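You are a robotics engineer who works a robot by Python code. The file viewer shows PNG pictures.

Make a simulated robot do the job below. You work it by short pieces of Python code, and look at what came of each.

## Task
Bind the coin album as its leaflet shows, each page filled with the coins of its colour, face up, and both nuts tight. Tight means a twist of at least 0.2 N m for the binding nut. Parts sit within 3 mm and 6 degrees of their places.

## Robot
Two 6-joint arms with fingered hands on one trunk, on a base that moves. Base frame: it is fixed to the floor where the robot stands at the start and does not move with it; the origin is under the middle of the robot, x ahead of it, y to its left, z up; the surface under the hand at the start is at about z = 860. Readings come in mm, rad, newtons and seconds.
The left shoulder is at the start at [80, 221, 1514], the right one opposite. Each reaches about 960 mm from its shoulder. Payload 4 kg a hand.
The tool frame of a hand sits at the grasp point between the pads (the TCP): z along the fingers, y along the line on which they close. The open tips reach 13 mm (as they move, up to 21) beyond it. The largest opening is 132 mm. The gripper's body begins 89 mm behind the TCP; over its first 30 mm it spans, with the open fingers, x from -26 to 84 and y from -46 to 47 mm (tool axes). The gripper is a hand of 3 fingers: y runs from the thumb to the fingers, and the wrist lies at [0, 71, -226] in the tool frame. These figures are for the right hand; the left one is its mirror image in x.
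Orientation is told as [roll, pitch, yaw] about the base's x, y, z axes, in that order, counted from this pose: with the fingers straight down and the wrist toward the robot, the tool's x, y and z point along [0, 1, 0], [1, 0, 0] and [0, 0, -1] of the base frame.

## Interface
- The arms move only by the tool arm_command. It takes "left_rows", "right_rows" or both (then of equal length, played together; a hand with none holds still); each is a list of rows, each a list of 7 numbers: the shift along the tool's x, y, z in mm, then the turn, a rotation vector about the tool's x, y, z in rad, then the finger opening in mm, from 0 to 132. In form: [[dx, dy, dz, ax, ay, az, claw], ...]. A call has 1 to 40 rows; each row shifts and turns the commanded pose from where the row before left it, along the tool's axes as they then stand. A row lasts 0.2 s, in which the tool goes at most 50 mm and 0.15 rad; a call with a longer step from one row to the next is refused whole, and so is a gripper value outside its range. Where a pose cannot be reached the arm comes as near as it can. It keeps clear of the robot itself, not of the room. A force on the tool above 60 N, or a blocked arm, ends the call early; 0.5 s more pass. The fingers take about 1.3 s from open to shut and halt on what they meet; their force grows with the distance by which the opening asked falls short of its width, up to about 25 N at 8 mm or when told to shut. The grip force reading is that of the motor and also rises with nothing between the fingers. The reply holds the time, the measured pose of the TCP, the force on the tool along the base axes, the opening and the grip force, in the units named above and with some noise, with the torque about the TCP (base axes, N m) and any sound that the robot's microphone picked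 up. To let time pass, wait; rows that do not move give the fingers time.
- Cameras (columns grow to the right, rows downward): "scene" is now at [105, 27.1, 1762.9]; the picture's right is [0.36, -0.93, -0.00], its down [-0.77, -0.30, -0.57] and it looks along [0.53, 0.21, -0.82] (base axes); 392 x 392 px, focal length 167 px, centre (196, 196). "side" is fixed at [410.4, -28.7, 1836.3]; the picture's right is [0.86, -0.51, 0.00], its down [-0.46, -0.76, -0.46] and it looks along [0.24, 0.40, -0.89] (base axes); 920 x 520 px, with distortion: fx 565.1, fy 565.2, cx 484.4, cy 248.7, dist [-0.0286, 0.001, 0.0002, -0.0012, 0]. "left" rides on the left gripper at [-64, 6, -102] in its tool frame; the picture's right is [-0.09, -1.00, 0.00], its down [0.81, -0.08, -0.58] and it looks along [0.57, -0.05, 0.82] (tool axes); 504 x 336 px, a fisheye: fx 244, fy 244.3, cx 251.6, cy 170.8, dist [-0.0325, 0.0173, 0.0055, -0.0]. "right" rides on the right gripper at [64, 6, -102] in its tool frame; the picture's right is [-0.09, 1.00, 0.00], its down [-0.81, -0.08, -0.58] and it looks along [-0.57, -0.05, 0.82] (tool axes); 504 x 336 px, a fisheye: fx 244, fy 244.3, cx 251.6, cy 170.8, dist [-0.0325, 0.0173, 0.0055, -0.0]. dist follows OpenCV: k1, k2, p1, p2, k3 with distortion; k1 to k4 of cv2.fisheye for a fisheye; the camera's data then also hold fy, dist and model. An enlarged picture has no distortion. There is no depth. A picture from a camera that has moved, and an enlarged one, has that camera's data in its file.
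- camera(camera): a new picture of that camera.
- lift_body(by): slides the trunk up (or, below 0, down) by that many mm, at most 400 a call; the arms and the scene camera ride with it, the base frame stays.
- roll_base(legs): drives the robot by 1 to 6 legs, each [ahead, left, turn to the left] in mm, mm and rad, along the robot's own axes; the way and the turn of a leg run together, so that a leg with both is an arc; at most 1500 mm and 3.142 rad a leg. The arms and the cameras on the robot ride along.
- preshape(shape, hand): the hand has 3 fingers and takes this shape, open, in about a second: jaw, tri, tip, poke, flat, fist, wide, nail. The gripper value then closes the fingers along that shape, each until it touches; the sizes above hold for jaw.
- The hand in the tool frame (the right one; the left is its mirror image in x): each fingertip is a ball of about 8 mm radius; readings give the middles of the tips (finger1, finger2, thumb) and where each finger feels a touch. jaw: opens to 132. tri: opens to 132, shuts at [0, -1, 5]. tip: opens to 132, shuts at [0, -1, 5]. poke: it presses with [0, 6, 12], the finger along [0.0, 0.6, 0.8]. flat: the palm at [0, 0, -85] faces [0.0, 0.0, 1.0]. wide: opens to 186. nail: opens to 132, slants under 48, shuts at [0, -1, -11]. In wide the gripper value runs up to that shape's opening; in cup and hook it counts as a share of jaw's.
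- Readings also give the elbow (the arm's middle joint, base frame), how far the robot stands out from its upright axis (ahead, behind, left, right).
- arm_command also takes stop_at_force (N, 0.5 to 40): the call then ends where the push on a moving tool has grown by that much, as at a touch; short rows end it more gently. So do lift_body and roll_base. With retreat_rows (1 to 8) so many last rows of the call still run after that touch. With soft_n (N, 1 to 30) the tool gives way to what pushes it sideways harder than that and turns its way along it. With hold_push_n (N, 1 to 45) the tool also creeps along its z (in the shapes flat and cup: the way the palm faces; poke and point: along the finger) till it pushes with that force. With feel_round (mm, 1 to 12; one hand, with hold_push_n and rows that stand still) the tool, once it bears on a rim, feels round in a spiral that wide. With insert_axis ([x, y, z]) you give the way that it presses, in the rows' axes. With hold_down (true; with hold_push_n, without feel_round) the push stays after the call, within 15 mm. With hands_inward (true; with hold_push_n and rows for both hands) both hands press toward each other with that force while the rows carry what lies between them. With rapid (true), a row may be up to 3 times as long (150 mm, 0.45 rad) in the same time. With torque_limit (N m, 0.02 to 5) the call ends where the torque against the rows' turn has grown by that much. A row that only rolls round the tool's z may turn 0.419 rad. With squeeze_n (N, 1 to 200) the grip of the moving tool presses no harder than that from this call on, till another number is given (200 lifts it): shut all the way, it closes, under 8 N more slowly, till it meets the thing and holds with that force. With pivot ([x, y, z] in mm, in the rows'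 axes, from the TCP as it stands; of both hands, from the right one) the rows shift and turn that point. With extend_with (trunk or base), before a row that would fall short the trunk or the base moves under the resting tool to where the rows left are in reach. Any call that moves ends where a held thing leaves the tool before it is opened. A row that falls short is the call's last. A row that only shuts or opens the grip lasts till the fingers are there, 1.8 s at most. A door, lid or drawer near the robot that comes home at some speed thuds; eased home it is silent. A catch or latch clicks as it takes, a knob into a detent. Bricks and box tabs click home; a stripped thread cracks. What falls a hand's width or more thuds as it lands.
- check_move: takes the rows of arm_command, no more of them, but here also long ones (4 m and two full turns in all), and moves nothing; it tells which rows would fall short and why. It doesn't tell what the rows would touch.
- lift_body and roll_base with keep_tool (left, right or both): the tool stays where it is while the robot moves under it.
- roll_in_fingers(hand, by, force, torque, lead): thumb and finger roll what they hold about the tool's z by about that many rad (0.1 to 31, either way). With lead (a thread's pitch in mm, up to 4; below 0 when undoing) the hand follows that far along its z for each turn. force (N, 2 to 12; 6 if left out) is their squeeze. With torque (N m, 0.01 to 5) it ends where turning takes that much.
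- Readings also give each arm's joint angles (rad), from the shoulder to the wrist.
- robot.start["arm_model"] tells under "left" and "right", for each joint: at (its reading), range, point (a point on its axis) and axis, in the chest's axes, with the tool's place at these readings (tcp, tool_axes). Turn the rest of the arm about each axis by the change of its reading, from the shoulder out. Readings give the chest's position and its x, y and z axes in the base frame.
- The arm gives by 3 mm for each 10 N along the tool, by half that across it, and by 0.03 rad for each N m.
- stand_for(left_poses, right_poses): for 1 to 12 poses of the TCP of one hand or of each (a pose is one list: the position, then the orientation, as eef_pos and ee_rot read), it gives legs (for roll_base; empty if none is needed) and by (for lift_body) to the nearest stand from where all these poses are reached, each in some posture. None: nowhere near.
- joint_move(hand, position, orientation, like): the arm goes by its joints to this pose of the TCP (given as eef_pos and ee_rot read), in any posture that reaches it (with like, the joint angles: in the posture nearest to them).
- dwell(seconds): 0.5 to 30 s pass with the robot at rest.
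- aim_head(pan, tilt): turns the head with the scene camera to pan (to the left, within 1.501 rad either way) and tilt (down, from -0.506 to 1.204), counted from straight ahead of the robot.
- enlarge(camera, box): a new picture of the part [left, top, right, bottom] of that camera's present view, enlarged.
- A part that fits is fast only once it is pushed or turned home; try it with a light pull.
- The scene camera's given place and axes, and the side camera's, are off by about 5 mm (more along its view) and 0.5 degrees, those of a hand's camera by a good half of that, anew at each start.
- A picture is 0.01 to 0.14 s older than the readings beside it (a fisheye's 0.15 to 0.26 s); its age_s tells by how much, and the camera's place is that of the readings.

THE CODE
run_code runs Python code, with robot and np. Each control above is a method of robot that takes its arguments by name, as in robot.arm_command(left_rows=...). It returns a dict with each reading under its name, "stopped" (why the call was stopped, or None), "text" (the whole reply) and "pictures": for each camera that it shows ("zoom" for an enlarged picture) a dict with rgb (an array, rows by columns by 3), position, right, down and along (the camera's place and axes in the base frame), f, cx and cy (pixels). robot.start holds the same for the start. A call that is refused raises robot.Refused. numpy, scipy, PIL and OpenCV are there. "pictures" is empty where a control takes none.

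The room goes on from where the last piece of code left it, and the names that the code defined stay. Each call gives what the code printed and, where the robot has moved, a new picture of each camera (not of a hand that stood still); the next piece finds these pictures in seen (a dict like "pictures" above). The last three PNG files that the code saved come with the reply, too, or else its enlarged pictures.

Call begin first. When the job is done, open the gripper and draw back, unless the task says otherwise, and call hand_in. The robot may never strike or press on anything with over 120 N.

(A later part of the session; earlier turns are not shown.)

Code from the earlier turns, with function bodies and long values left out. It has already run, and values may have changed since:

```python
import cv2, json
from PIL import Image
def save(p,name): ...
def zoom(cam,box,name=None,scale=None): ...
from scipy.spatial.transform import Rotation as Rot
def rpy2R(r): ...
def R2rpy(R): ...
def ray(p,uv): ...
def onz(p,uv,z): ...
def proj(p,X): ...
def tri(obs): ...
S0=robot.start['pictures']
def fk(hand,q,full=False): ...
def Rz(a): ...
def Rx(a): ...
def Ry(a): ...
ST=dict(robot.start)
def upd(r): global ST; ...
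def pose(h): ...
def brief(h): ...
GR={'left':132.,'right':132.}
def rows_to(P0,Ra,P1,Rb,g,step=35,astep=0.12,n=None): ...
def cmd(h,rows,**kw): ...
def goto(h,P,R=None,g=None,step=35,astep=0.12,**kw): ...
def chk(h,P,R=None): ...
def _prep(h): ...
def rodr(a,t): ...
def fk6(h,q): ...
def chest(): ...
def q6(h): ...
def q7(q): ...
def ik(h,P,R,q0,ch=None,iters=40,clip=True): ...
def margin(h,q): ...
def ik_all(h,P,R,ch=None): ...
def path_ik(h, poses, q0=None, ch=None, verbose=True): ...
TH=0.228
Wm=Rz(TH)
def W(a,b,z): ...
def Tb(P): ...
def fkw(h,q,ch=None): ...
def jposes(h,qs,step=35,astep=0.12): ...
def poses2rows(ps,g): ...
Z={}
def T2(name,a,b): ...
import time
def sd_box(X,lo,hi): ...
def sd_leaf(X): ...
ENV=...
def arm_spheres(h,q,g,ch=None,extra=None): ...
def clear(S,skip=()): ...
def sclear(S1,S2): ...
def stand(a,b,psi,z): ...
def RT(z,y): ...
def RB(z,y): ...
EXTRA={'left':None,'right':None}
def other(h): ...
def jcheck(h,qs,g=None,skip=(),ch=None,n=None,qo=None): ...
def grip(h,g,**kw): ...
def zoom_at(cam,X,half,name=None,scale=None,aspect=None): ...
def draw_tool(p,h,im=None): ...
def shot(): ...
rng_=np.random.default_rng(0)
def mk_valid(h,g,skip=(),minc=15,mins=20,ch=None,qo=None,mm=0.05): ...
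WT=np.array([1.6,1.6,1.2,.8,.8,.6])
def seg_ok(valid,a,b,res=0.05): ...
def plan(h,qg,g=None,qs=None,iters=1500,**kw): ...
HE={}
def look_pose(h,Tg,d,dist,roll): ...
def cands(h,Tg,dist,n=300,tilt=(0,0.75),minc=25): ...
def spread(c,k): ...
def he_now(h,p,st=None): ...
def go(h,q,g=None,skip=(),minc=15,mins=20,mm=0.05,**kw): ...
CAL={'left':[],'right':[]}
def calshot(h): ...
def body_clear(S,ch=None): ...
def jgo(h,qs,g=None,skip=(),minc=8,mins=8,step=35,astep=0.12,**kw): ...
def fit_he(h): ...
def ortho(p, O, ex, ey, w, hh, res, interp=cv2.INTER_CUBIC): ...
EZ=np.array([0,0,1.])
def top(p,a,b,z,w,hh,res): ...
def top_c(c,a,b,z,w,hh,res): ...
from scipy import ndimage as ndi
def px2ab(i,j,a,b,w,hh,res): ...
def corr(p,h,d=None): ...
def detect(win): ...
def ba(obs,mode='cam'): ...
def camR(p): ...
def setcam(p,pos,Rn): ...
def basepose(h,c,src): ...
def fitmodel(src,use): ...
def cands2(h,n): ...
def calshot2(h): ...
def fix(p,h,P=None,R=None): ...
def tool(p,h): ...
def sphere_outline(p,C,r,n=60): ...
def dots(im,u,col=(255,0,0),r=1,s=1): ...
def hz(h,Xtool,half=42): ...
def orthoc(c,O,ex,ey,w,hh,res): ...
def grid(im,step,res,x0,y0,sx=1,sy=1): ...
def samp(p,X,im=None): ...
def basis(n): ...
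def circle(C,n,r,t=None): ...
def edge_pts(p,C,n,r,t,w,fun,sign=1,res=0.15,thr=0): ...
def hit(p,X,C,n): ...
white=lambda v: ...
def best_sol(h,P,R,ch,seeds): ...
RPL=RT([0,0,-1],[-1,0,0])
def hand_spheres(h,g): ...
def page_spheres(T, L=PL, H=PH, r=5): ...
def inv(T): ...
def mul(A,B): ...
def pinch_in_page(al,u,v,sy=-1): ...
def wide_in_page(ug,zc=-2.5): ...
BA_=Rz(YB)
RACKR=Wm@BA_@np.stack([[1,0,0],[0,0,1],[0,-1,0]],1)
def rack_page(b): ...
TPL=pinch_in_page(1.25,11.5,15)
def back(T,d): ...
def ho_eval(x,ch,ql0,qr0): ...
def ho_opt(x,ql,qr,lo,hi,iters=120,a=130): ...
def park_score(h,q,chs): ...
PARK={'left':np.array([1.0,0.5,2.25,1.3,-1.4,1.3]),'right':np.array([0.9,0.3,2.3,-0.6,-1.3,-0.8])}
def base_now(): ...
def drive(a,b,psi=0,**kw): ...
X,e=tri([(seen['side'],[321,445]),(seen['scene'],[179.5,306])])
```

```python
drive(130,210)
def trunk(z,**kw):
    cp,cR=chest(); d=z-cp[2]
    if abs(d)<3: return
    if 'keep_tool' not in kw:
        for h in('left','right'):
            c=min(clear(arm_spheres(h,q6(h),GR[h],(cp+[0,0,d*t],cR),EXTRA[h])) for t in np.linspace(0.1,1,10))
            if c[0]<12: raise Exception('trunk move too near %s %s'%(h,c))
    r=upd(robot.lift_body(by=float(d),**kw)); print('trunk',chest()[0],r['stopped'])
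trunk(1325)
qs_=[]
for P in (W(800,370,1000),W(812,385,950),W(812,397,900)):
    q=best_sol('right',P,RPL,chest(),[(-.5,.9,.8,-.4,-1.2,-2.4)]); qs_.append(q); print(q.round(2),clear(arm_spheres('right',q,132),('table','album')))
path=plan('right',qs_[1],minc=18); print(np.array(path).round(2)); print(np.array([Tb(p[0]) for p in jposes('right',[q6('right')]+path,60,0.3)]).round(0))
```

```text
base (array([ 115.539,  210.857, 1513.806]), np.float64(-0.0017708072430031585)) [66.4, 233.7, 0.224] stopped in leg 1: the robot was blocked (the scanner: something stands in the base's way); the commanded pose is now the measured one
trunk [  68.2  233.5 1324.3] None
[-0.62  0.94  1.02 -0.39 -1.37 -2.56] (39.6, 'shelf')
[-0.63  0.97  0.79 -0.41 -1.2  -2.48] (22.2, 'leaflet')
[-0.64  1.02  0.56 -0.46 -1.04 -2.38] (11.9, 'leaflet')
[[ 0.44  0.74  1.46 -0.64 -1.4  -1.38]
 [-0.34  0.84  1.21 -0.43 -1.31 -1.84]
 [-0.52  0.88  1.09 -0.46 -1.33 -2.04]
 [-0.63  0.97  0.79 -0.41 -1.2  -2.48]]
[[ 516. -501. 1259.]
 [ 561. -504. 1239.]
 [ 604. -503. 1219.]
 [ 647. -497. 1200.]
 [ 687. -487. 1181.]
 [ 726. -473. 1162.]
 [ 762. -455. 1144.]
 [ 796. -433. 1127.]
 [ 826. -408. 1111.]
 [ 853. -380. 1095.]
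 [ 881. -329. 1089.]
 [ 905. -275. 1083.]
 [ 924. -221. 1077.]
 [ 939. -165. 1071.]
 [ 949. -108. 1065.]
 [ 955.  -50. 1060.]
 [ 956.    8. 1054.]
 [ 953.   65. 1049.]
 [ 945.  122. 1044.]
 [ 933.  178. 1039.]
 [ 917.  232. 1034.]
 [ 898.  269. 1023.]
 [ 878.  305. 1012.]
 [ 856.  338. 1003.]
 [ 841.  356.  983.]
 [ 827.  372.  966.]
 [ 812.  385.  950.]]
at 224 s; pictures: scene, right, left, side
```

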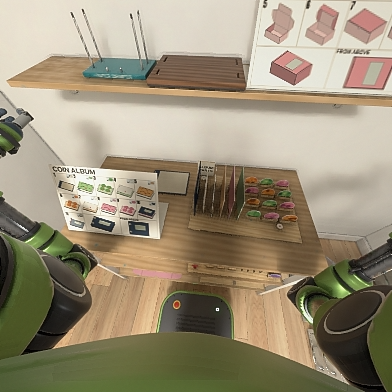

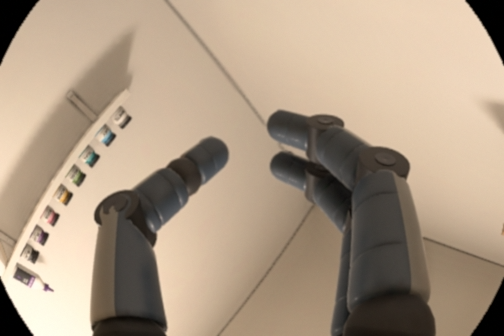

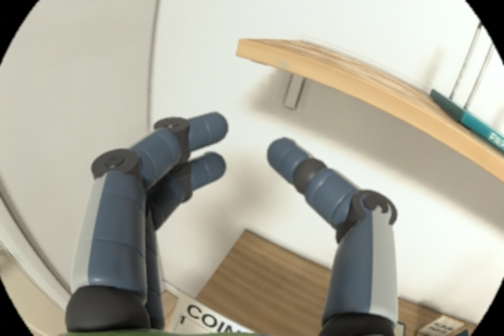

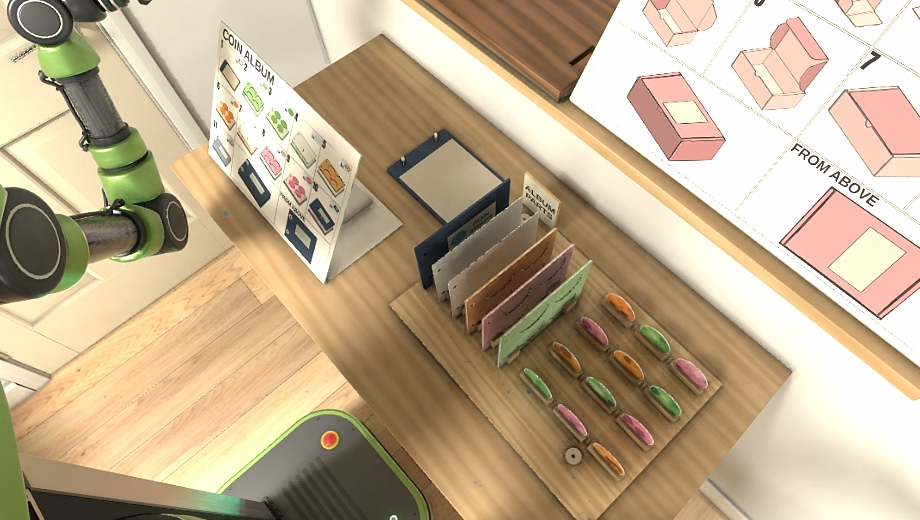

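```python
def clear(S,skip=()):
    X=S[:,:3]@Wm; ks=[k for k in ENV if k not in skip]; B=np.array([ENV[k] for k in ks],float)
    d=np.abs(X[None]-((B[:,0]+B[:,1])/2)[:,None])-((B[:,1]-B[:,0])/2)[:,None]
    v=(np.sqrt((np.maximum(d,0)**2).sum(2))+np.minimum(d.max(2),0)-S[:,3]).min(1); i=v.argmin(); l=(sd_leaf(X)-S[:,3]).min()
    return (round(float(v[i]),1),ks[i]) if v[i]<l else (round(float(l),1),'leaflet')
from scipy.spatial.distance import cdist
def sclear(S1,S2): return float((cdist(S1[:,:3],S2[:,:3])-S1[:,None,3]-S2[None,:,3]).min())
def amax(psi): return 113-140*(np.cos(psi)+abs(np.sin(psi))-1)
resu=[]
for b in (170,210,250,290):
  for psi in (0,0.15,0.3,0.45,0.6):
    for z in (1280,1310,1340,1370,1400):
        ch=stand(amax(psi),b,psi,z); sc_=[]
        for P in (W(812,390,868),W(812,375,920)):
            q=best_sol('right',P,RPL,ch,[(-.5,.9,.8,-.4,-1.2,-2.4)])
            if q is None or q[2]<0.42: sc_=None;break
            sc_.append(clear(arm_spheres('right',q,160,ch),('table','album')))
        if sc_: resu.append((min(sc_),b,psi,z,sc_,q.round(2)))
for r_ in sorted(resu,key=lambda x:-x[0][0])[:12]: print(r_)
print([r_[:4] for r_ in resu if r_[2]==0])
```

```text
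((27.0, 'rack'), 170, 0.3, 1340, [(27.5, 'leaflet'), (27.0, 'rack')], array([-0.35,  0.86,  0.87, -0.43, -1.18, -2.45]))
((27.0, 'leaflet'), 170, 0.45, 1370, [(27.0, 'leaflet'), (27.0, 'rack')], array([-0.18,  0.75,  0.99, -0.42, -1.18, -2.46]))
((25.5, 'leaflet'), 170, 0.6, 1400, [(25.5, 'leaflet'), (27.0, 'rack')], array([-0.01,  0.65,  1.09, -0.41, -1.17, -2.48]))
((24.6, 'leaflet'), 210, 0.15, 1340, [(24.6, 'leaflet'), (26.9, 'leaflet')], array([-0.46,  0.86,  0.88, -0.41, -1.17, -2.49]))
((24.5, 'leaflet'), 210, 0, 1310, [(24.5, 'leaflet'), (27.0, 'rack')], array([-0.61,  0.95,  0.79, -0.41, -1.17, -2.48]))
((23.8, 'leaflet'), 210, 0.3, 1370, [(23.8, 'leaflet'), (25.8, 'leaflet')], array([-0.29,  0.76,  0.97, -0.4 , -1.16, -2.5 ]))
((23.7, 'leaflet'), 170, 0.45, 1400, [(23.7, 'leaflet'), (27.0, 'rack')], array([-0.18,  0.75,  0.91, -0.44, -1.11, -2.43]))
((22.3, 'leaflet'), 210, 0.45, 1400, [(22.3, 'leaflet'), (24.1, 'leaflet')], array([-0.13,  0.66,  1.06, -0.39, -1.15, -2.51]))
((21.7, 'leaflet'), 250, 0.3, 1370, [(21.9, 'leaflet'), (21.7, 'leaflet')], array([-0.24,  0.68,  1.11, -0.36, -1.2 , -2.57]))
((21.6, 'rack'), 210, 0.6, 1400, [(21.6, 'rack'), (22.5, 'leaflet')], array([ 0.05,  0.57,  1.22, -0.37, -1.2 , -2.56]))
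((21.6, 'leaflet'), 250, 0, 1340, [(21.6, 'leaflet'), (23.2, 'leaflet')], array([-0.56,  0.84,  0.91, -0.38, -1.17, -2.53]))
((20.6, 'leaflet'), 210, 0.15, 1370, [(20.6, 'leaflet'), (26.7, 'leaflet')], array([-0.46,  0.86,  0.8 , -0.42, -1.09, -2.45]))
[((15.2, 'rack'), 210, 0, 1280), ((24.5, 'leaflet'), 210, 0, 1310), ((3.7, 'rack'), 250, 0, 1280), ((15.4, 'rack'), 250, 0, 1310), ((21.6, 'leaflet'), 250, 0, 1340), ((18.0, 'leaflet'), 250, 0, 1370), ((5.7, 'rack'), 290, 0, 1280), ((12.4, 'rack'), 290, 0, 1310), ((19.4, 'leaflet'), 290, 0, 1340), ((17.1, 'leaflet'), 290, 0, 1370), ((13.8, 'leaflet'), 290, 0, 1400)]
at 224 s; pictures: none, as the robot has not moved
```

```python
def mk_cost(h,g,skip=(),ch=None,qo=None,want=50):
    o=other(h); So=arm_spheres(o,q6(o) if qo is None else qo,GR[o],ch,EXTRA[o])
    def pen(q):
        S=arm_spheres(h,q,g,ch,EXTRA[h]); c=clear(S,skip)[0]; s=sclear(S,So); b=body_clear(S,ch); m=margin(h,q)
        v=max(0,want-c)**3/want**3*4+max(0,want-s)**3/want**3*4+max(0,35-b)**2/35**2*2+max(0,0.2-m)**2/0.04*2+max(0,0.4-abs(q[4]))**2/0.04+max(0,0.45-q[2])**2/0.04
        return v+(100 if (min(c,s)<4 or m<0.02 or b<2) else 0),min(c,s)
    return pen
def improve(h,path,g=None,skip=(),ch=None,qo=None,secs=6,want=50):
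    g=GR[h] if g is None else g; pen=mk_cost(h,g,skip,ch,qo,want)
    P=[np.array(path[0])]
    for a,b in zip(path[:-1],path[1:]):
        n=int(np.linalg.norm((np.array(b)-a)*WT)/0.7)+1; P+=[a+(np.array(b)-a)*i/n for i in range(1,n+1)]
    if len(P)<3: P=[P[0],(P[0]+P[1])/2,P[1]]
    def seg(a,b):
        L=np.linalg.norm((b-a)*WT); n=int(L/0.07)+1; v=[pen(a+(b-a)*(i+.5)/n) for i in range(n)]
        return L*(0.3+np.mean([x[0] for x in v]))+0.1*L*L,min(x[1] for x in v)
    C=[seg(a,b) for a,b in zip(P[:-1],P[1:])]; t0=time.time()
    while time.time()-t0<secs:
        w=np.array([C[i-1][0]+C[i][0] for i in range(1,len(P)-1)]); i=1+rng_.choice(len(w),p=w/w.sum())
        y=P[i]+rng_.normal(size=6)*rng_.choice([0.03,0.1])/WT+((P[i-1]+P[i+1])/2-P[i])*rng_.choice([0,0.3])
        c1=seg(P[i-1],y)
        if c1[0]>C[i-1][0]+C[i][0]: continue
        c2=seg(y,P[i+1])
        if c1[0]+c2[0]<C[i-1][0]+C[i][0]: P[i]=y;C[i-1]=c1;C[i]=c2
    return P,[round(c[1]) for c in C]
def plan2(h,qg,g=None,qs=None,skip=(),minc=12,mins=15,ch=None,qo=None,secs=6,want=50):
    qs=q6(h) if qs is None else np.array(qs)
    p=plan(h,qg,g,qs,skip=skip,minc=minc,mins=mins,ch=ch,qo=qo)
    if len(p)==1:
        c=jcheck(h,[qs,qg],g,skip,ch,qo=qo)
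        if min(c[0][0],c[1])>=want*0.8 and c[2]>0.1: return p
    P,cl=improve(h,[qs]+p,g,skip,ch,qo,secs,want); print('path clearances',cl); return P[1:]
def go(h,q,g=None,skip=(),minc=12,mins=15,secs=6,want=50,**kw):
    return jgo(h,plan2(h,q,g,skip=skip,minc=minc,mins=mins,secs=secs,want=want),g,skip,minc=minc-5,mins=mins-5,**kw)
trunk(1312)
qv=best_sol('right',W(800,365,1000),RPL,chest(),[(-.5,.9,.8,-.4,-1.2,-2.4)])
print(go('right',qv,secs=12)); brief('right')
```

```text
trunk [  69.   232.4 1315. ] None
path clearances [71, 66, 47, 41, 39]
((39.4, 'shelf'), 266.3, 0.26)
right t 234.7 pos [701.6 537.5 998.2] rot [ 0.001  0.001 -2.915] F [ 0.2 -0.2 -0.6] w 20.0 g 0.0 q [-0.61  0.93  0.    1.06 -0.39 -1.4  -2.58] stop None
at 235 s; pictures: scene, right, left, side
```

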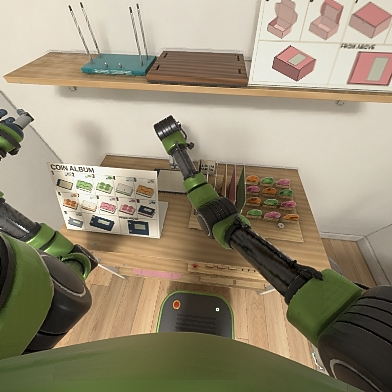

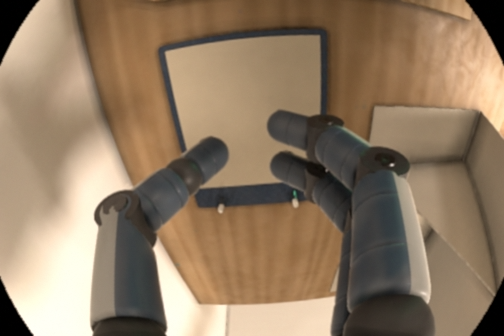

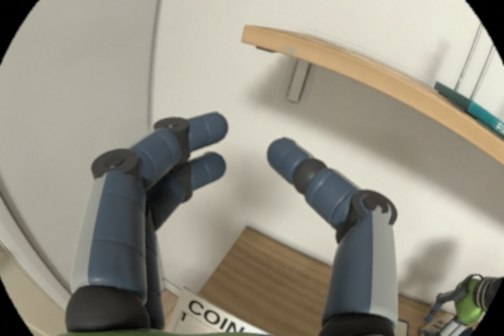

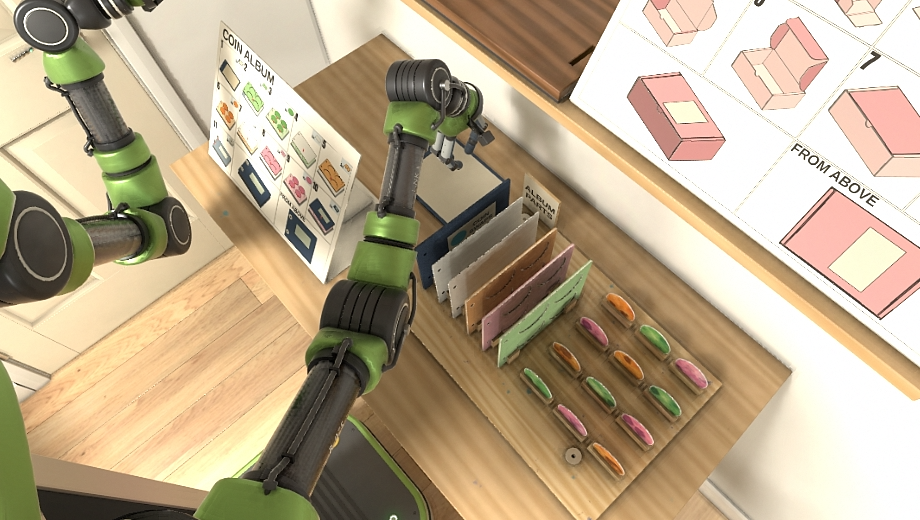

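```python
def lin_check(h,P,R,g=None,skip=()):
    g=GR[h] if g is None else g; P0,Ra=pose(h); rv=Rot.from_matrix(Ra.T@R).as_rotvec(); n=int(max(2,np.linalg.norm(P-P0)/12,np.linalg.norm(rv)/0.06))
    q=q6(h); o=other(h); So=arm_spheres(o,q6(o),GR[o],None,EXTRA[o]); c=(999,'');s=999;m=9
    for i in range(1,n+1):
        q,e=ik(h,P0+(P-P0)*i/n,Ra@Rot.from_rotvec(rv*i/n).as_matrix(),q,clip=False)
        if e>2e-3: return (-999,'unreachable'),0,-9
        S=arm_spheres(h,q,g,None,EXTRA[h]); c=min(c,clear(S,skip)); s=min(s,sclear(S,So)); m=min(m,margin(h,q))
    return c,round(s,1),round(m,2)
def lin(h,P,R=None,g=None,skip=(),minc=8,mins=8,step=25,astep=0.1,**kw):
    P=np.array(P,float); R=pose(h)[1] if R is None else R; c=lin_check(h,P,R,g,skip)
    if c[0][0]<minc or c[1]<mins or c[2]<0.02: raise Exception('lin check %s'%(c,))
    r=goto(h,P,R,g,step,astep,**kw)
    if r['stopped'] and 'stop_at_force' not in kw: raise Exception(r['stopped'])
    if 'out of reach' in r['text']: raise Exception(r['text'])
    return c
def look(h,X,half=42,name=None,scale=None):
    P,R=pose(h); return fix(hz(h,R.T@(np.array(X)-P),half),h)
def settle(s=0.5): return upd(robot.dwell(seconds=s))
grip('right',132)
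PV=[]
for P in (None,W(812,385,950),W(812,390,900),W(790,375,915)):
    if P is not None: print(lin('right',P,RPL,skip=('table','album')))
    settle(); Pn=pose('right')[0]; print(Tb(Pn),ST['right_contact_force'])
    PV.append([look('right',W(767,510,880),28),look('right',W(858,510,880),28),fix(robot.camera(camera='right')['pictures']['right'],'right')])
Image.fromarray(np.vstack([np.hstack([cv2.resize(v[k]['rgb'],(330,330)) for v in PV]) for k in(0,1)])).save('a.png')
print(PV[0][0]['rgb'].shape,PV[0][0]['f'])
```

```text
[805.054 365.082 998.   ] [0.0, -0.4, -0.2]
((21.3, 'leaflet'), 259.8, 0.44)
[811.858 388.654 948.8  ] [-0.3, -0.2, 0.2]
((16.4, 'leaflet'), 257.8, 0.53)
[813.415 386.958 901.6  ] [0.0, 0.2, -0.1]
((13.9, 'leaflet'), 264.5, 0.51)
[787.39  373.903 914.1  ] [1.8, -0.2, -0.8]
(504, 504, 3) 1880.2
at 241 s; pictures: scene, right, side, a.png
```

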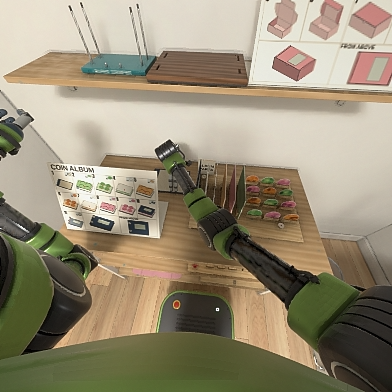

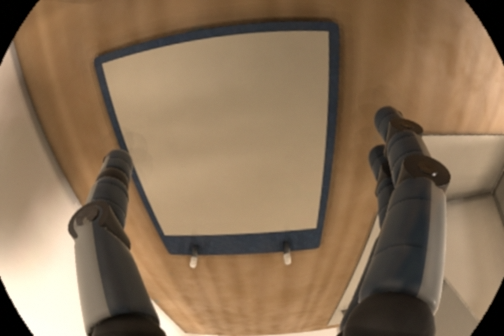

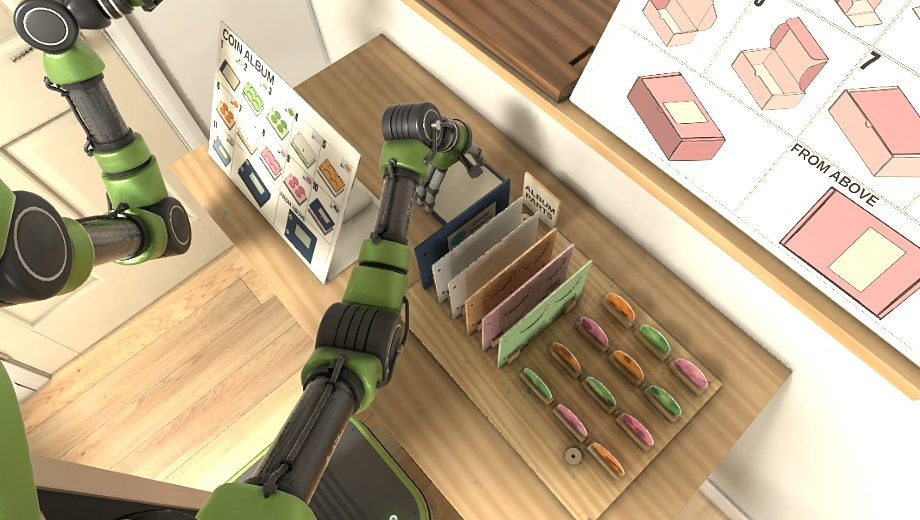

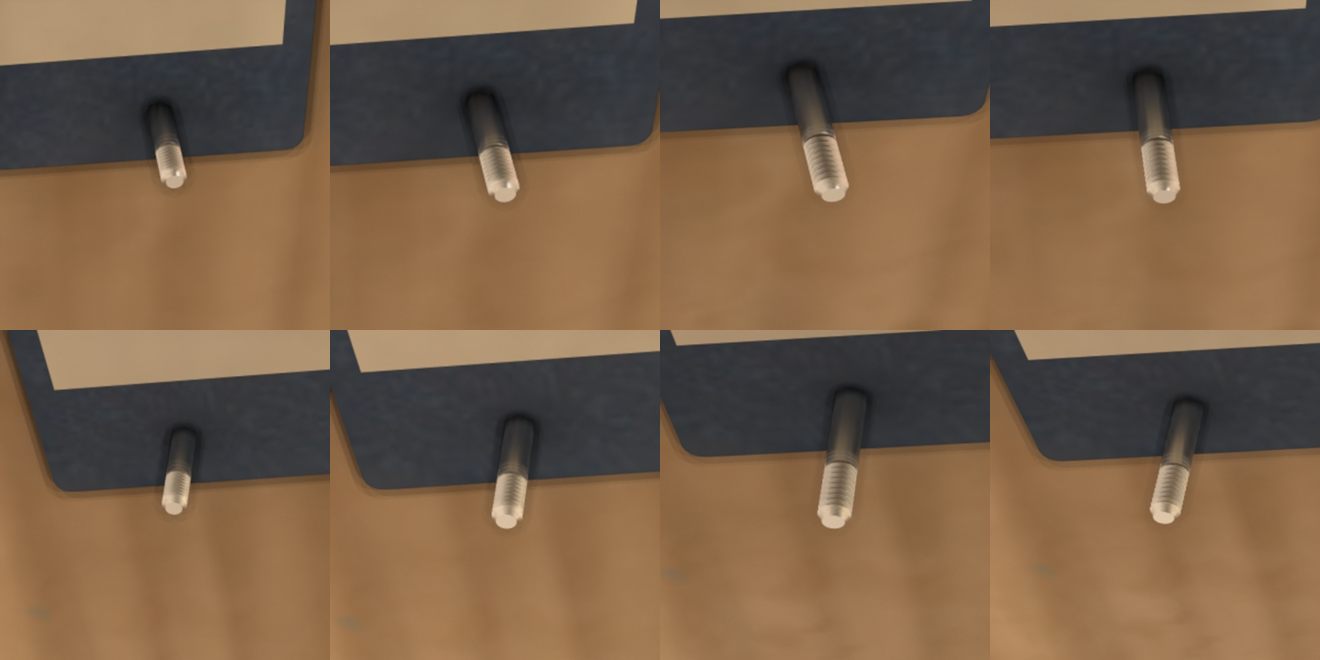

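```python
k=504/330
tips=[[(175,182),(174,194),(173,193),(173,196)],[(173,178),(176,190),(173,191),(173,187)]]
bases=[[(160,111),(150,101),(141,73),(158,79)],[(183,107),(189,95),(191,68),(197,77)]]
POST=[]
for j in(0,1):
    X,e=tri([(PV[i][j],np.array(tips[j][i])*k) for i in range(4)]); POST.append(X); print('tip',Tb(X),np.round(e,2))
    X,e=tri([(PV[i][j],np.array(bases[j][i])*k) for i in range(4)]); print('base',Tb(X),np.round(e,2))
print(np.linalg.norm(POST[0]-POST[1]))
def rel(h,d,g=None,n=1,still=0,**kw):
    R=pose(h)[1]; g=GR[h] if g is None else g
    return cmd(h,[[*map(float,R.T@np.array(d)/n),0,0,0,g]]*n+[[0,0,0,0,0,0,g]]*still,**kw)
lin('right',W(812,380,930),RPL,skip=('table','album')); settle()
ref=look('right',POST[0],28); Pc=pose('right')[0].copy(); g0=cv2.cvtColor(ref['rgb'],cv2.COLOR_RGB2GRAY).astype(np.float32)
box=None
def tipuv(p,guess):
    g=ndi.gaussian_filter(p['rgb'][...,2].astype(float),2); u=proj(p,guess)[0]; yy,xx=np.mgrid[:504,:504]
    m=(np.hypot(xx-u[0],yy-u[1])<60)&(g>125); return np.array([xx[m].mean(),yy[m].mean()])
for d in ([0,0,0],[0,1,0],[0,1,0],[0,1,0],[0,-1,0],[0,-1,0],[0,-1,0],[1,0,0],[1,0,0],[-1,0,0],[-1,0,0],[0,0,-5],[0,0,-5],[0,0,5],[0,0,5],[0,8,0],[0,-8,0]):
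    rel('right',W(*d)); Pc=Pc+W(*d); a=Tb(pose('right')[0]-Pc); settle(); P,R=pose('right'); p=look('right',POST[0],28)
    u=tipuv(p,POST[0]); X=onz(p,u,POST[0][2])[0]
    print(d,'err',a.round(1),Tb(P-Pc).round(1),'rot',Rot.from_matrix(R@RPL.T).as_rotvec().round(3),'seen',Tb(X-POST[0]).round(2)[:2])
```

```text
tip [765.466 509.982 887.869] [0.85 0.73 0.23 0.05]
base [765.188 510.642 861.921] [0.9  0.75 0.39 0.18]
tip [856.71  507.733 888.896] [0.59 0.55 0.41 0.35]
base [856.897 507.975 863.428] [0.56 0.48 0.28 0.54]
91.27760994716067
[0, 0, 0] err [-0.1  0.   0.1] [-0.1  0.   0. ] rot [-0.002 -0.    -0.007] seen [ 0.32 -4.86]
[0, 1, 0] err [0.1 0.7 1.2] [0.4 1.  1.1] rot [-0.002 -0.    -0.007] seen [ 1.21 -3.07]
[0, 1, 0] err [0.  0.3 0.3] [0.1 0.5 0.4] rot [-0.002 -0.    -0.007] seen [ 0.24 -4.26]
[0, 1, 0] err [-0.3 -0.  -0.2] [ 0.   0.2 -0.4] rot [-0.002 -0.    -0.007] seen [ 0.82 -4.82]
[0, -1, 0] err [-0.1  0.4  1.8] [-0.2  0.1  1.6] rot [-0.002 -0.    -0.007] seen [ 0.36 -3.76]
[0, -1, 0] err [ 0.5 -0.8  1.5] [ 0.3 -1.   1.4] rot [-0.002 -0.    -0.007] seen [ 0.34 -4.79]
[0, -1, 0] err [-0.9  0.2  1. ] [-1.2 -0.   0.7] rot [-0.002 -0.    -0.007] seen [-0.97 -4.55]
[1, 0, 0] err [-2.2  0.1  0.6] [-1.6  0.1  0.6] rot [-0.002 -0.003 -0.006] seen [-0.45 -3.94]
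[1, 0, 0] err [-1.   1.1 -0.6] [-0.8  1.2 -0.6] rot [-0.002 -0.003 -0.006] seen [ 0.74 -4.81]
[-1, 0, 0] err [ 0.2  1.2 -0.6] [ 0.2  1.2 -0.6] rot [-0.002 -0.003 -0.006] seen [ 0.78 -4.98]
[-1, 0, 0] err [0.8 0.4 0.6] [0.7 0.4 0.7] rot [-0.002 -0.003 -0.006] seen [ 1.62 -3.88]
[0, 0, -5] err [0.6 0.5 1.8] [0.6 0.6 1.7] rot [-0.002 -0.003 -0.006] seen [ 0.94 -3.66]
[0, 0, -5] err [ 0.6 -1.6 -0.1] [ 0.1 -0.9 -0.6] rot [-0.002 -0.003 -0.006] seen [ 0.82 -5.82]
[0, 0, 5] err [-2.2 -0.5  0.9] [-2.1 -0.4  1.2] rot [-0.002 -0.003 -0.006] seen [-0.67 -4.73]
[0, 0, 5] err [-0.3  0.3  0.2] [-0.1  0.2  0.2] rot [-0.003 -0.002 -0.005] seen [ 0.28 -5.03]
[0, 8, 0] err [0.5 0.5 1. ] [0.9 0.4 1.1] rot [-0.002 -0.002 -0.006] seen [ 1.2 -2.7]
[0, -8, 0] err [1.5 0.6 0.2] [1.3 0.6 0.1] rot [-0.002 -0.002 -0.006] seen [ 1.37 -4.41]
at 260 s; pictures: scene, right, side, 441_zoom.png, 444_zoom.png, 447_zoom.png
```

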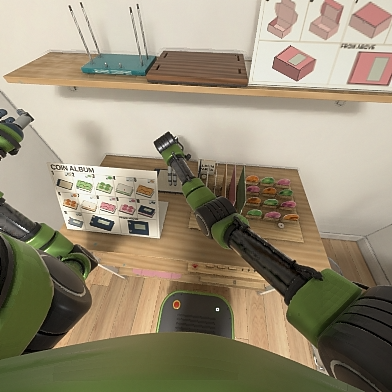

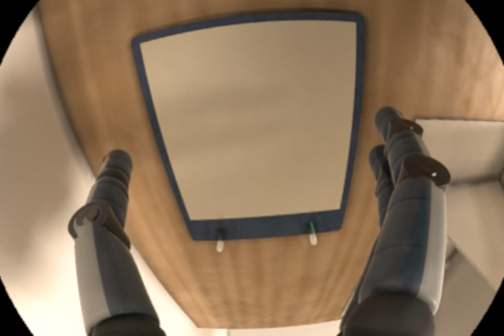

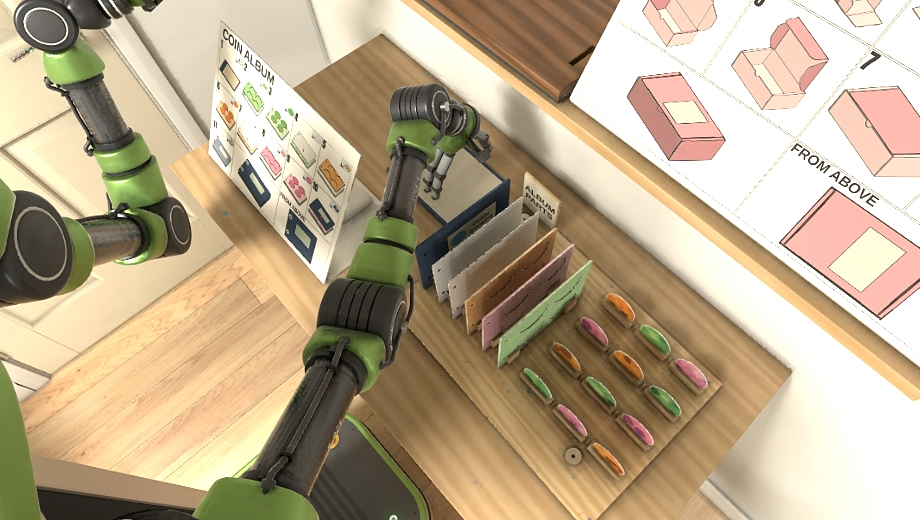

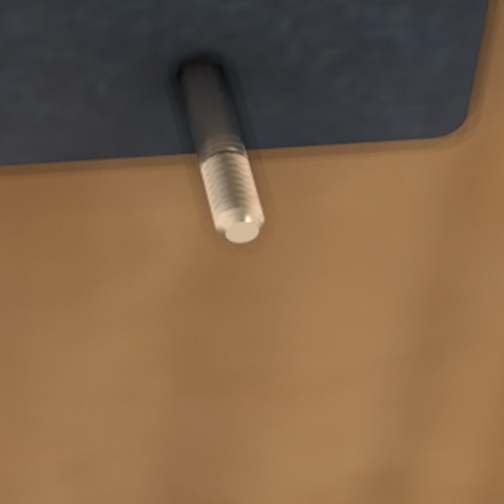

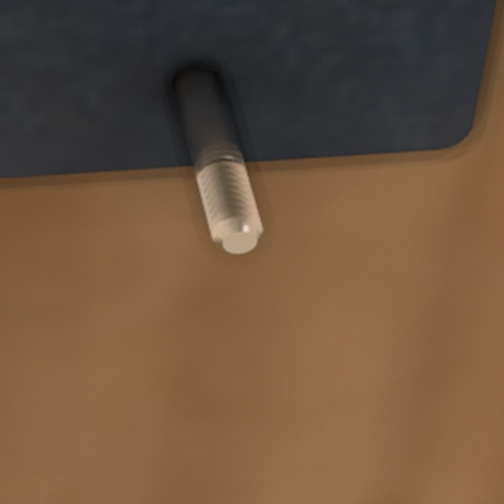

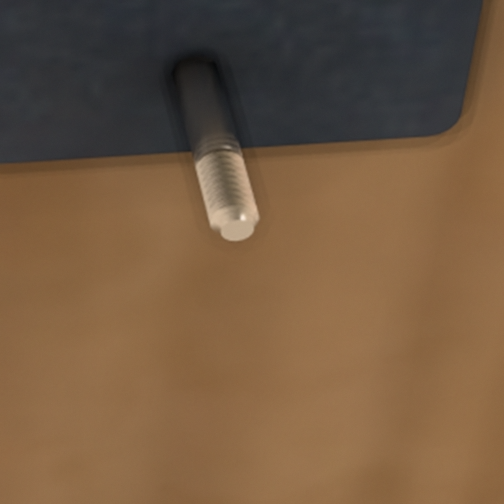

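```python
def blank(): Image.new('RGB',(8,8)).save('z.png')
def track(p,X,tmpl=None,n=60,res=0.1,srch=40):
    o=cv2.cvtColor(top(p,*Tb(X),n+2*srch,n+2*srch,res),cv2.COLOR_RGB2GRAY).astype(np.float32)
    if tmpl is None: return o[srch:-srch,srch:-srch]
    m=cv2.matchTemplate(o,tmpl,cv2.TM_CCOEFF_NORMED); j,i=np.unravel_index(m.argmax(),m.shape); return np.array([-(j-srch)*res,-(i-srch)*res])
Pc,Rc_=pose('right'); rec=[]; tm=None
for d in ([0,0,0],[0,1,0],[0,1,0],[0,1,0],[0,-1,0],[0,-1,0],[0,-1,0],[1,0,0],[1,0,0],[-1,0,0],[-1,0,0],[0,0,-5],[0,0,-5],[0,0,5],[0,0,5],[0,8,0],[0,-8,0],[0,0,0],[0,0,0]):
    rel('right',W(*d)); Pc=Pc+W(*d); settle(); P,R=pose('right'); raw=hz('right',R.T@(POST[0]-P),28)
    Pf,Rf,_=fkw('right',q6('right'))
    Rk=camR(raw)@HE['right'][1].T; Pk=raw['position']-Rk@HE['right'][0]
    src=[(Pc,Rc_),(P,R),(Pf,Rf),(Pk,Rk)]
    if tm is None: 
        off=[(Pc-a,Rc_@b.T) for a,b in src]; tm=track(fix(raw,'right',Pc,Rc_),POST[0])
    rec.append(np.concatenate([track(fix(raw,'right',a+o[0],o[1]@b),POST[0],tm) for (a,b),o in zip(src,off)])); print(d,rec[-1].round(1))
print('std cmd,eef,fk,cam',np.std(rec,0)); blank()
```

```text
[0, 0, 0] [0. 0. 0. 0. 0. 0. 0. 0.]
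[0, 1, 0] [-0.3  0.  -0.9  1.  -0.3  0.  -0.7  2.6]
[0, 1, 0] [ 0.4 -0.1 -1.3  1.1  0.5 -0.3  0.4  0.4]
[0, 1, 0] [-0.2  1.1 -1.4  1.2  0.8 -0.6  0.5  0.5]
[0, -1, 0] [0.2 0.9 0.2 0.8 0.3 0.  0.5 1.6]
[0, -1, 0] [0.2 0.  0.2 1.1 0.3 0.2 0.6 1.7]
[0, -1, 0] [-0.4  0.1 -0.9  0.4  0.6 -0.5  0.6  0.3]
[1, 0, 0] [ 0.1  1.2 -1.   0.5  0.6 -0.1 -1.3  1.5]
[1, 0, 0] [-0.2  0.   0.   0.6  0.3  1.6  0.8  1.4]
[-1, 0, 0] [-0.6 -0.2 -1.1 -0.3  0.3 -0.8 -1.3  2. ]
[-1, 0, 0] [ 0.2  0.3 -1.1  0.8  0.1 -0.8  0.6  0.5]
[0, 0, -5] [ 0.6 -0.5 -0.5  2.1  0.6  0.7  0.  -0.2]
[0, 0, -5] [ 0.2 -1.  -1.3  0.7  0.3 -0.8  0.   1.7]
[0, 0, 5] [ 0.1  0.  -1.   0.5 -0.1 -0.1  0.2  2.3]
[0, 0, 5] [ 0.7 -0.1 -1.2  3.2  0.5  0.4  0.3  1.6]
[0, 8, 0] [-0.1  0.2 -0.2  1.4  0.3 -1.1  0.2  0.9]
[0, -8, 0] [-0.1  0.3 -0.1  1.   0.6 -1.8  0.7  2.6]
[0, 0, 0] [-0.1  0.2  0.   1.   0.5 -1.8  0.6  2.8]
[0, 0, 0] [-0.1  0.3  0.   1.1  0.5 -1.8  0.7  2.8]
std cmd,eef,fk,cam [0.316 0.5   0.567 0.73  0.268 0.852 0.614 0.941]
at 279 s; pictures: scene, side, z.png
```

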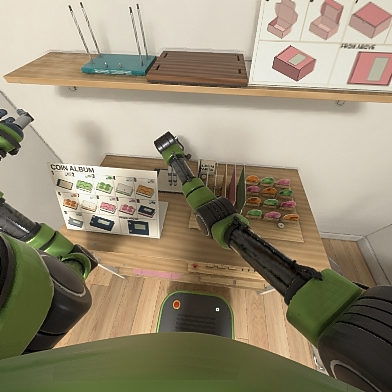

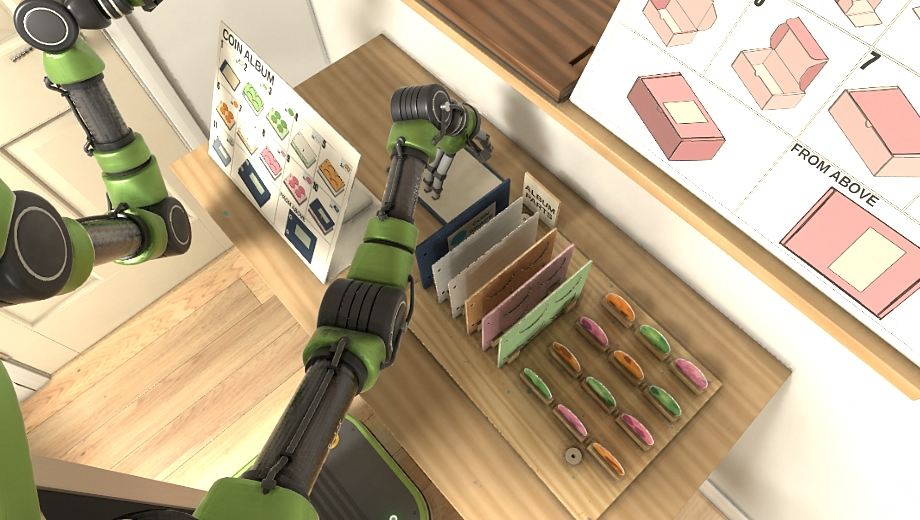

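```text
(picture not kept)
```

```python
EST={h:[np.array(ST[h+'_eef_pos'],float),0.5] for h in('left','right')}
def pose(h):
    m=np.array(ST[h+'_eef_pos'],float)
    if np.linalg.norm(EST[h][0]-m)>3.5: EST[h]=[m,0.5]
    return EST[h][0].copy(), rpy2R(ST[h+'_ee_rot'])
def reset_est():
    for h in EST: EST[h]=[np.array(ST[h+'_eef_pos'],float),0.5]
def cmd(h,rows,**kw):
    r=None
    for i in range(0,len(rows),40):
        rw=rows[i:i+40]; P,R=pose(h); dist=0; ang=0
        for x in rw: P=P+R@np.array(x[:3]); R=R@Rot.from_rotvec(x[3:6]).as_matrix(); dist+=np.linalg.norm(x[:3]); ang+=np.linalg.norm(x[3:6])
        r=upd(robot.arm_command(**{h+'_rows':rw},**kw)); GR[h]=rw[-1][6]; m=np.array(r[h+'_eef_pos'],float)
        if r['stopped'] or any(k in kw for k in('hold_push_n','soft_n','pivot')) or 'out of reach' in r['text']: EST[h]=[m,0.5]
        elif dist+ang>0:
            v=EST[h][1]+0.05+(0.012*dist)**2+(4*ang)**2; K=v/(v+0.5); EST[h]=[P+K*(m-P),v*(1-K)]
        if r['stopped']: print('STOPPED',r['stopped']); break
    return r
_trunk0=trunk; _drive0=drive
def trunk(z,**kw): _trunk0(z,**kw); reset_est()
def drive(a,b,psi=0,**kw): _drive0(a,b,psi,**kw); reset_est()
TPR=wide_in_page(130)
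lo=np.array([400,80,1000,-2,-0.35,-1.2,1540]);hi=np.array([700,380,1400,0.4,0.1,1.4,1540])
r,x=ho_opt(np.array([625,120,1190,-0.75,-0.28,-0.35,1540.]),(-.2,-.3,1.9,1.8,-1.3,.2),(.2,-.2,1.9,1.9,-1.3,1.2),lo,hi,300,a=114)
print(np.round(r[:4],2),r[4].round(2),r[5].round(2),x.round(2),Tb(r[6][1][:,2])); HO=dict(ql=r[4],qr=r[5],Tp=r[6])
ch=stand(114,210,0,1540)
for b in(58,135,250):
  for dz,da in((0,-50),(0,0),(60,0)):
    T=mul(rack_page(b),TPL); P=T[0]+W(da,0,dz)
    for q in ik_all('left',P,T[1],ch)[:3]:
        if q[4]<0: print(b,dz,da,q.round(2),round(margin('left',q),2),clear(arm_spheres('left',q,14,ch),('rack',)),round(body_clear(arm_spheres('left',q,14,ch),ch)))
```

```text
[ 0.55  0.55 66.1  64.13] [-0.21 -0.24  1.86  1.75 -1.32 -0.01] [ 0.28 -0.15  1.91  2.04 -1.28  1.09] [ 637.04   93.36 1218.06   -0.85   -0.11   -0.48 1540.  ] [-0.746 -0.657  0.107]
58 0 -50 [-1.09 -0.07  1.37 -1.62 -0.32 -2.8 ] 0.2 (49.6, 'coins') 20
58 0 0 [-0.97 -0.    1.29 -1.71 -0.2  -2.73] 0.27 (22.3, 'coins') 30
58 60 0 [-0.97 -0.05  1.53 -0.91 -0.25  2.73] 0.28 (79.4, 'coins') 28
135 0 -50 [-0.95 -0.24  1.52 -1.76 -0.18 -2.69] 0.31 (73.9, 'board') 43
135 0 0 [-0.81 -0.16  1.45 -2.13 -0.06 -2.36] 0.65 (71.0, 'coins') 45
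135 60 0 [-0.81 -0.2   1.68 -0.31 -0.16  2.1 ] 0.89 (111.5, 'coins') 46
250 0 -50 [-0.57 -0.43  1.66  1.99 -0.21 -0.26] 0.72 (73.9, 'board') 67
250 0 0 [-0.45 -0.32  1.59  1.71 -0.31 -0.01] 0.83 (73.9, 'board') 66
250 60 0 [-0.45 -0.37  1.81  1.19 -0.33  0.53] 0.75 (94.9, 'leaflet') 68
at 279 s; pictures: none, as the robot has not moved
```

```python
grip('right',20); lin('right',W(800,365,1000),RPL,skip=('table','album'))
print(go('right',PARK['right'],secs=8))
T=mul(rack_page(58),TPL); 
grip('left',14)
q=best_sol('left',T[0]+W(-55,0,15),T[1],chest(),[(-1,-.1,2,-.4,-.7,2.1)]); print(q.round(2),clear(arm_spheres('left',q,14)))
print(go('left',q,secs=8)); settle(); brief('left'); print(Tb(pose('left')[0]),Tb(T[0]))
p=look('left',W(600,90,975),110); save(p,'a.png'); V1=p
```

```text
path clearances [40, 39, 41, 40, 70, 71]
((38.7, 'rack'), 268.6, 0.27)
[-1.11 -0.09  2.11 -0.5  -0.77  2.24] (26.6, 'rack')
path clearances [51, 51, 57, 61, 68, 57, 24]
((23.7, 'rack'), 98.5, 0.21)
left t 303.8 pos [527.4 182.  977.7] rot [-1.251  0.002  1.756] F [ 0.8 -0.7  0.3] w 14.8 g 0.1 q [-1.11 -0.1   0.    2.11 -0.5  -0.76  2.24] stop None
[554.725  57.817 977.597] [607.224  57.711 963.919]
at 304 s; pictures: scene, right, left, side, a.png
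```

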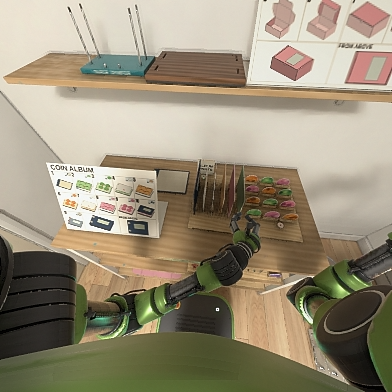

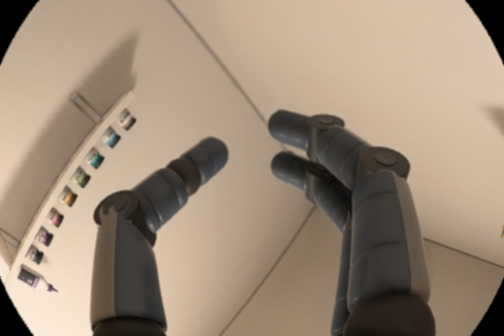

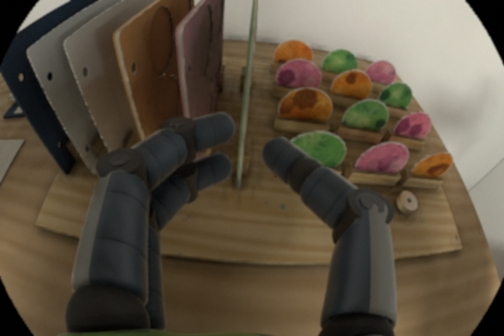

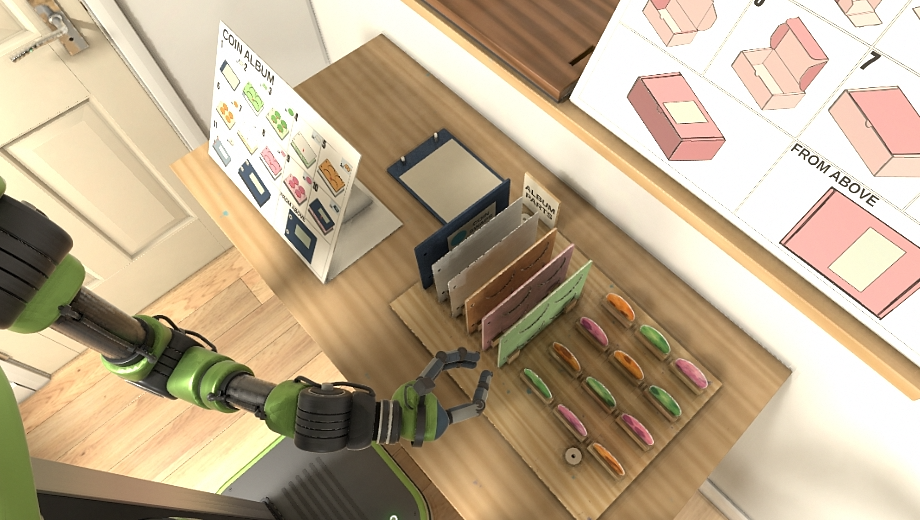

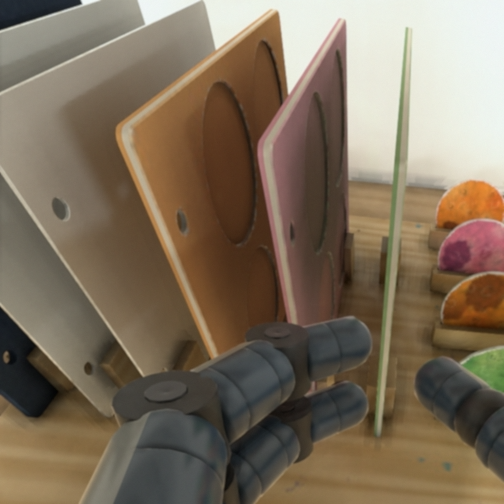

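```python
EBB=Wm@BA_@[0,1,0]; EBA=Wm@BA_@[1,0,0]
F1=fix(robot.camera(camera='left')['pictures']['left'],'left')
c={'F':F1,'T':[V1,look('left',W(600,190,980),70),look('left',W(600,60,1000),45)]}
im=grid(orthoc(c,W(603.5,150,950),-EBB,-EZ,1200,900,0.22),10,0.22,150,950,-1,-1)
Image.fromarray(im).save('a.png')
ims=[grid(orthoc(CAL['left'][i],W(603.5,150,950),-EBB,-EZ,600,450,0.44),20,0.44,150,950,-1,-1) for i in (1,10,15,17)]
Image.fromarray(np.vstack([np.hstack(ims[:2]),np.hstack(ims[2:])])).save('b.png')
```

```text
at 304 s; pictures: a.png, b.png
```

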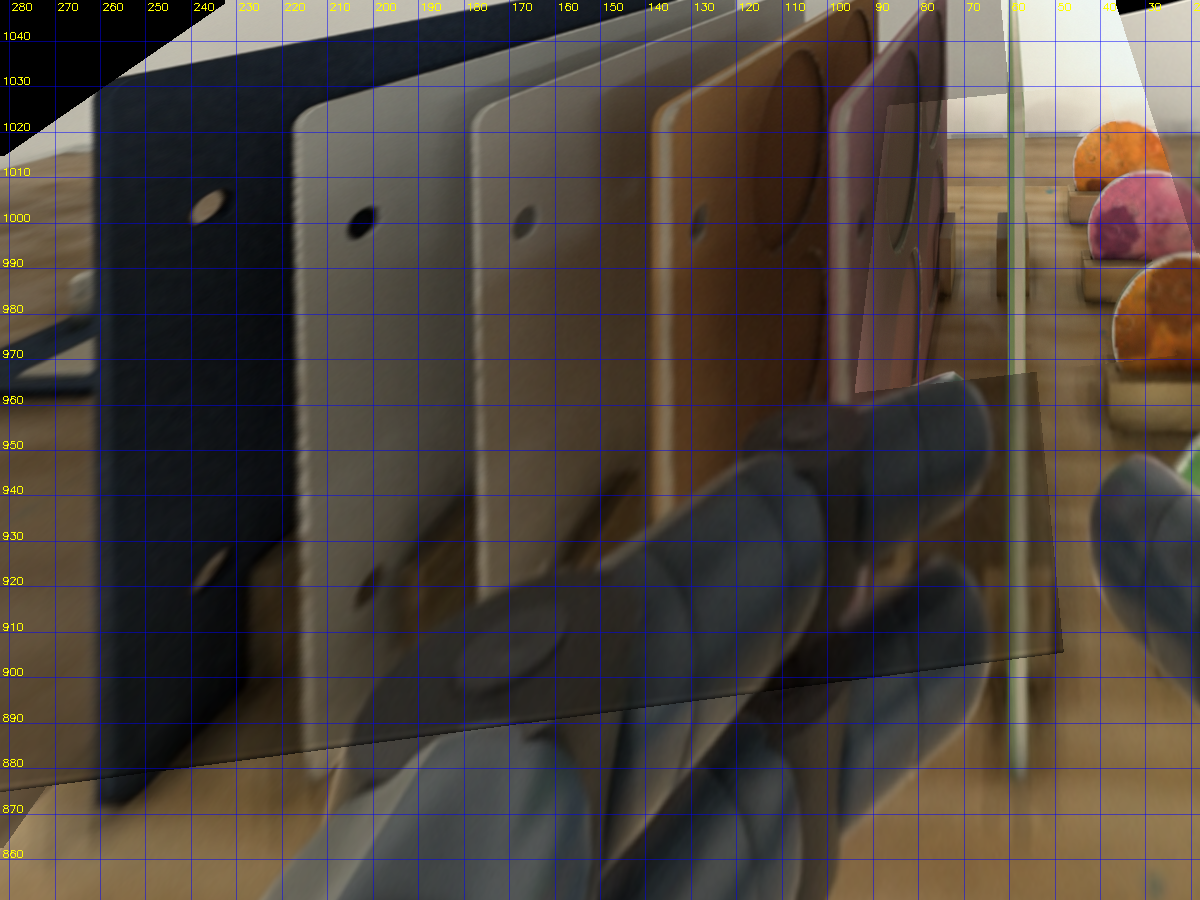

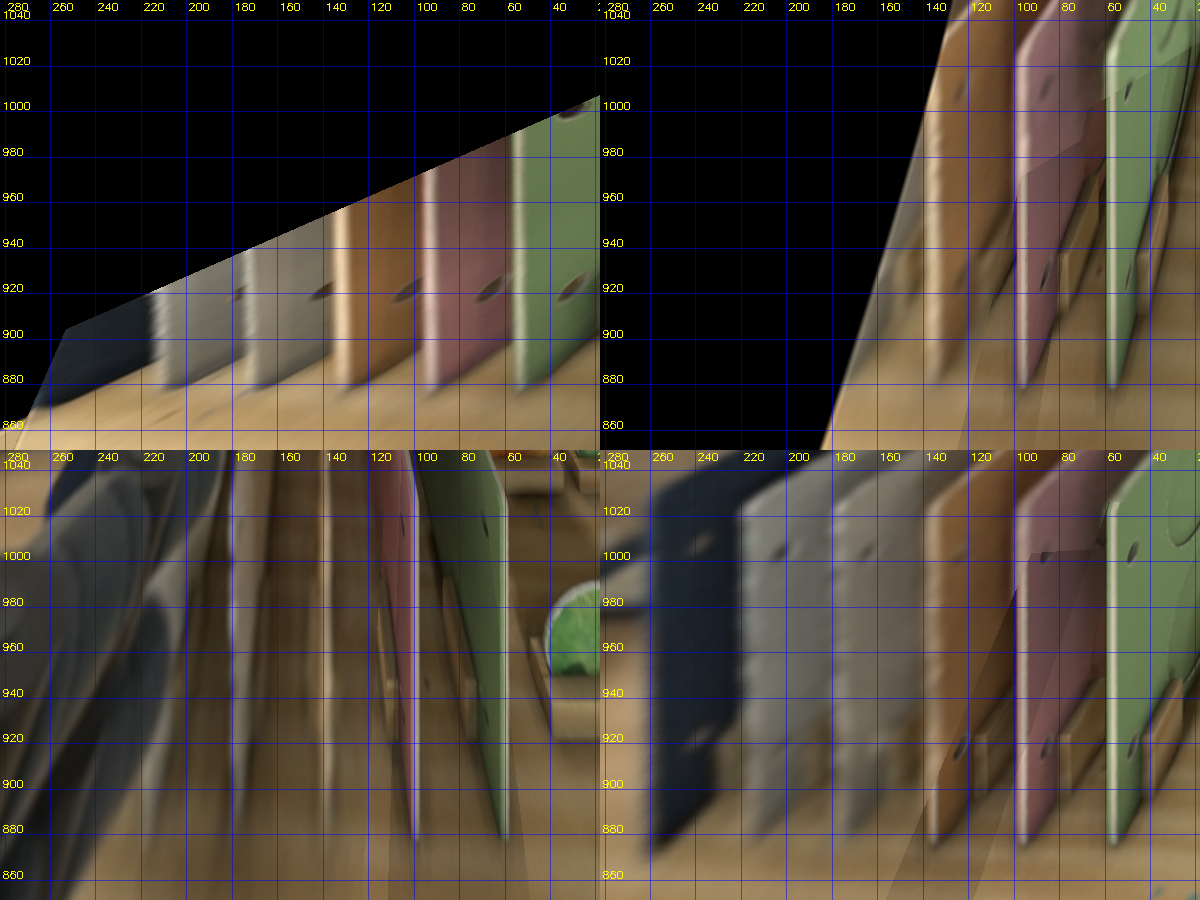

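```python
def rack_page(b): return (W(601.5+(b-58)*0.04,b,947.3),RACKR)
T=mul(rack_page(58.7),TPL)
print(lin('left',T[0]-T[1][:,2]*30,T[1],skip=('rack',)))
print(lin('left',T[0],T[1],skip=('rack',),step=6,stop_at_force=4)); settle(); brief('left'); print(Tb(pose('left')[0]),Tb(T[0]))
save(look('left',T[0],70),'a.png'); zoom_at('side',T[0],80,'b.png')
```

```text
((39.6, 'coins'), 135.1, 0.48)
((22.3, 'coins'), 146.4, 0.53)
left t 306.8 pos [582.1 194.  964.4] rot [-1.248  0.001  1.767] F [0.  0.4 0. ] w 14.8 g 0.1 q [-0.98 -0.04  0.    2.   -0.35 -0.68  2.11] stop None
[609.716  57.894 964.189] [608.752  58.411 963.719]
at 307 s; pictures: scene, left, side, a.png, b.png
```

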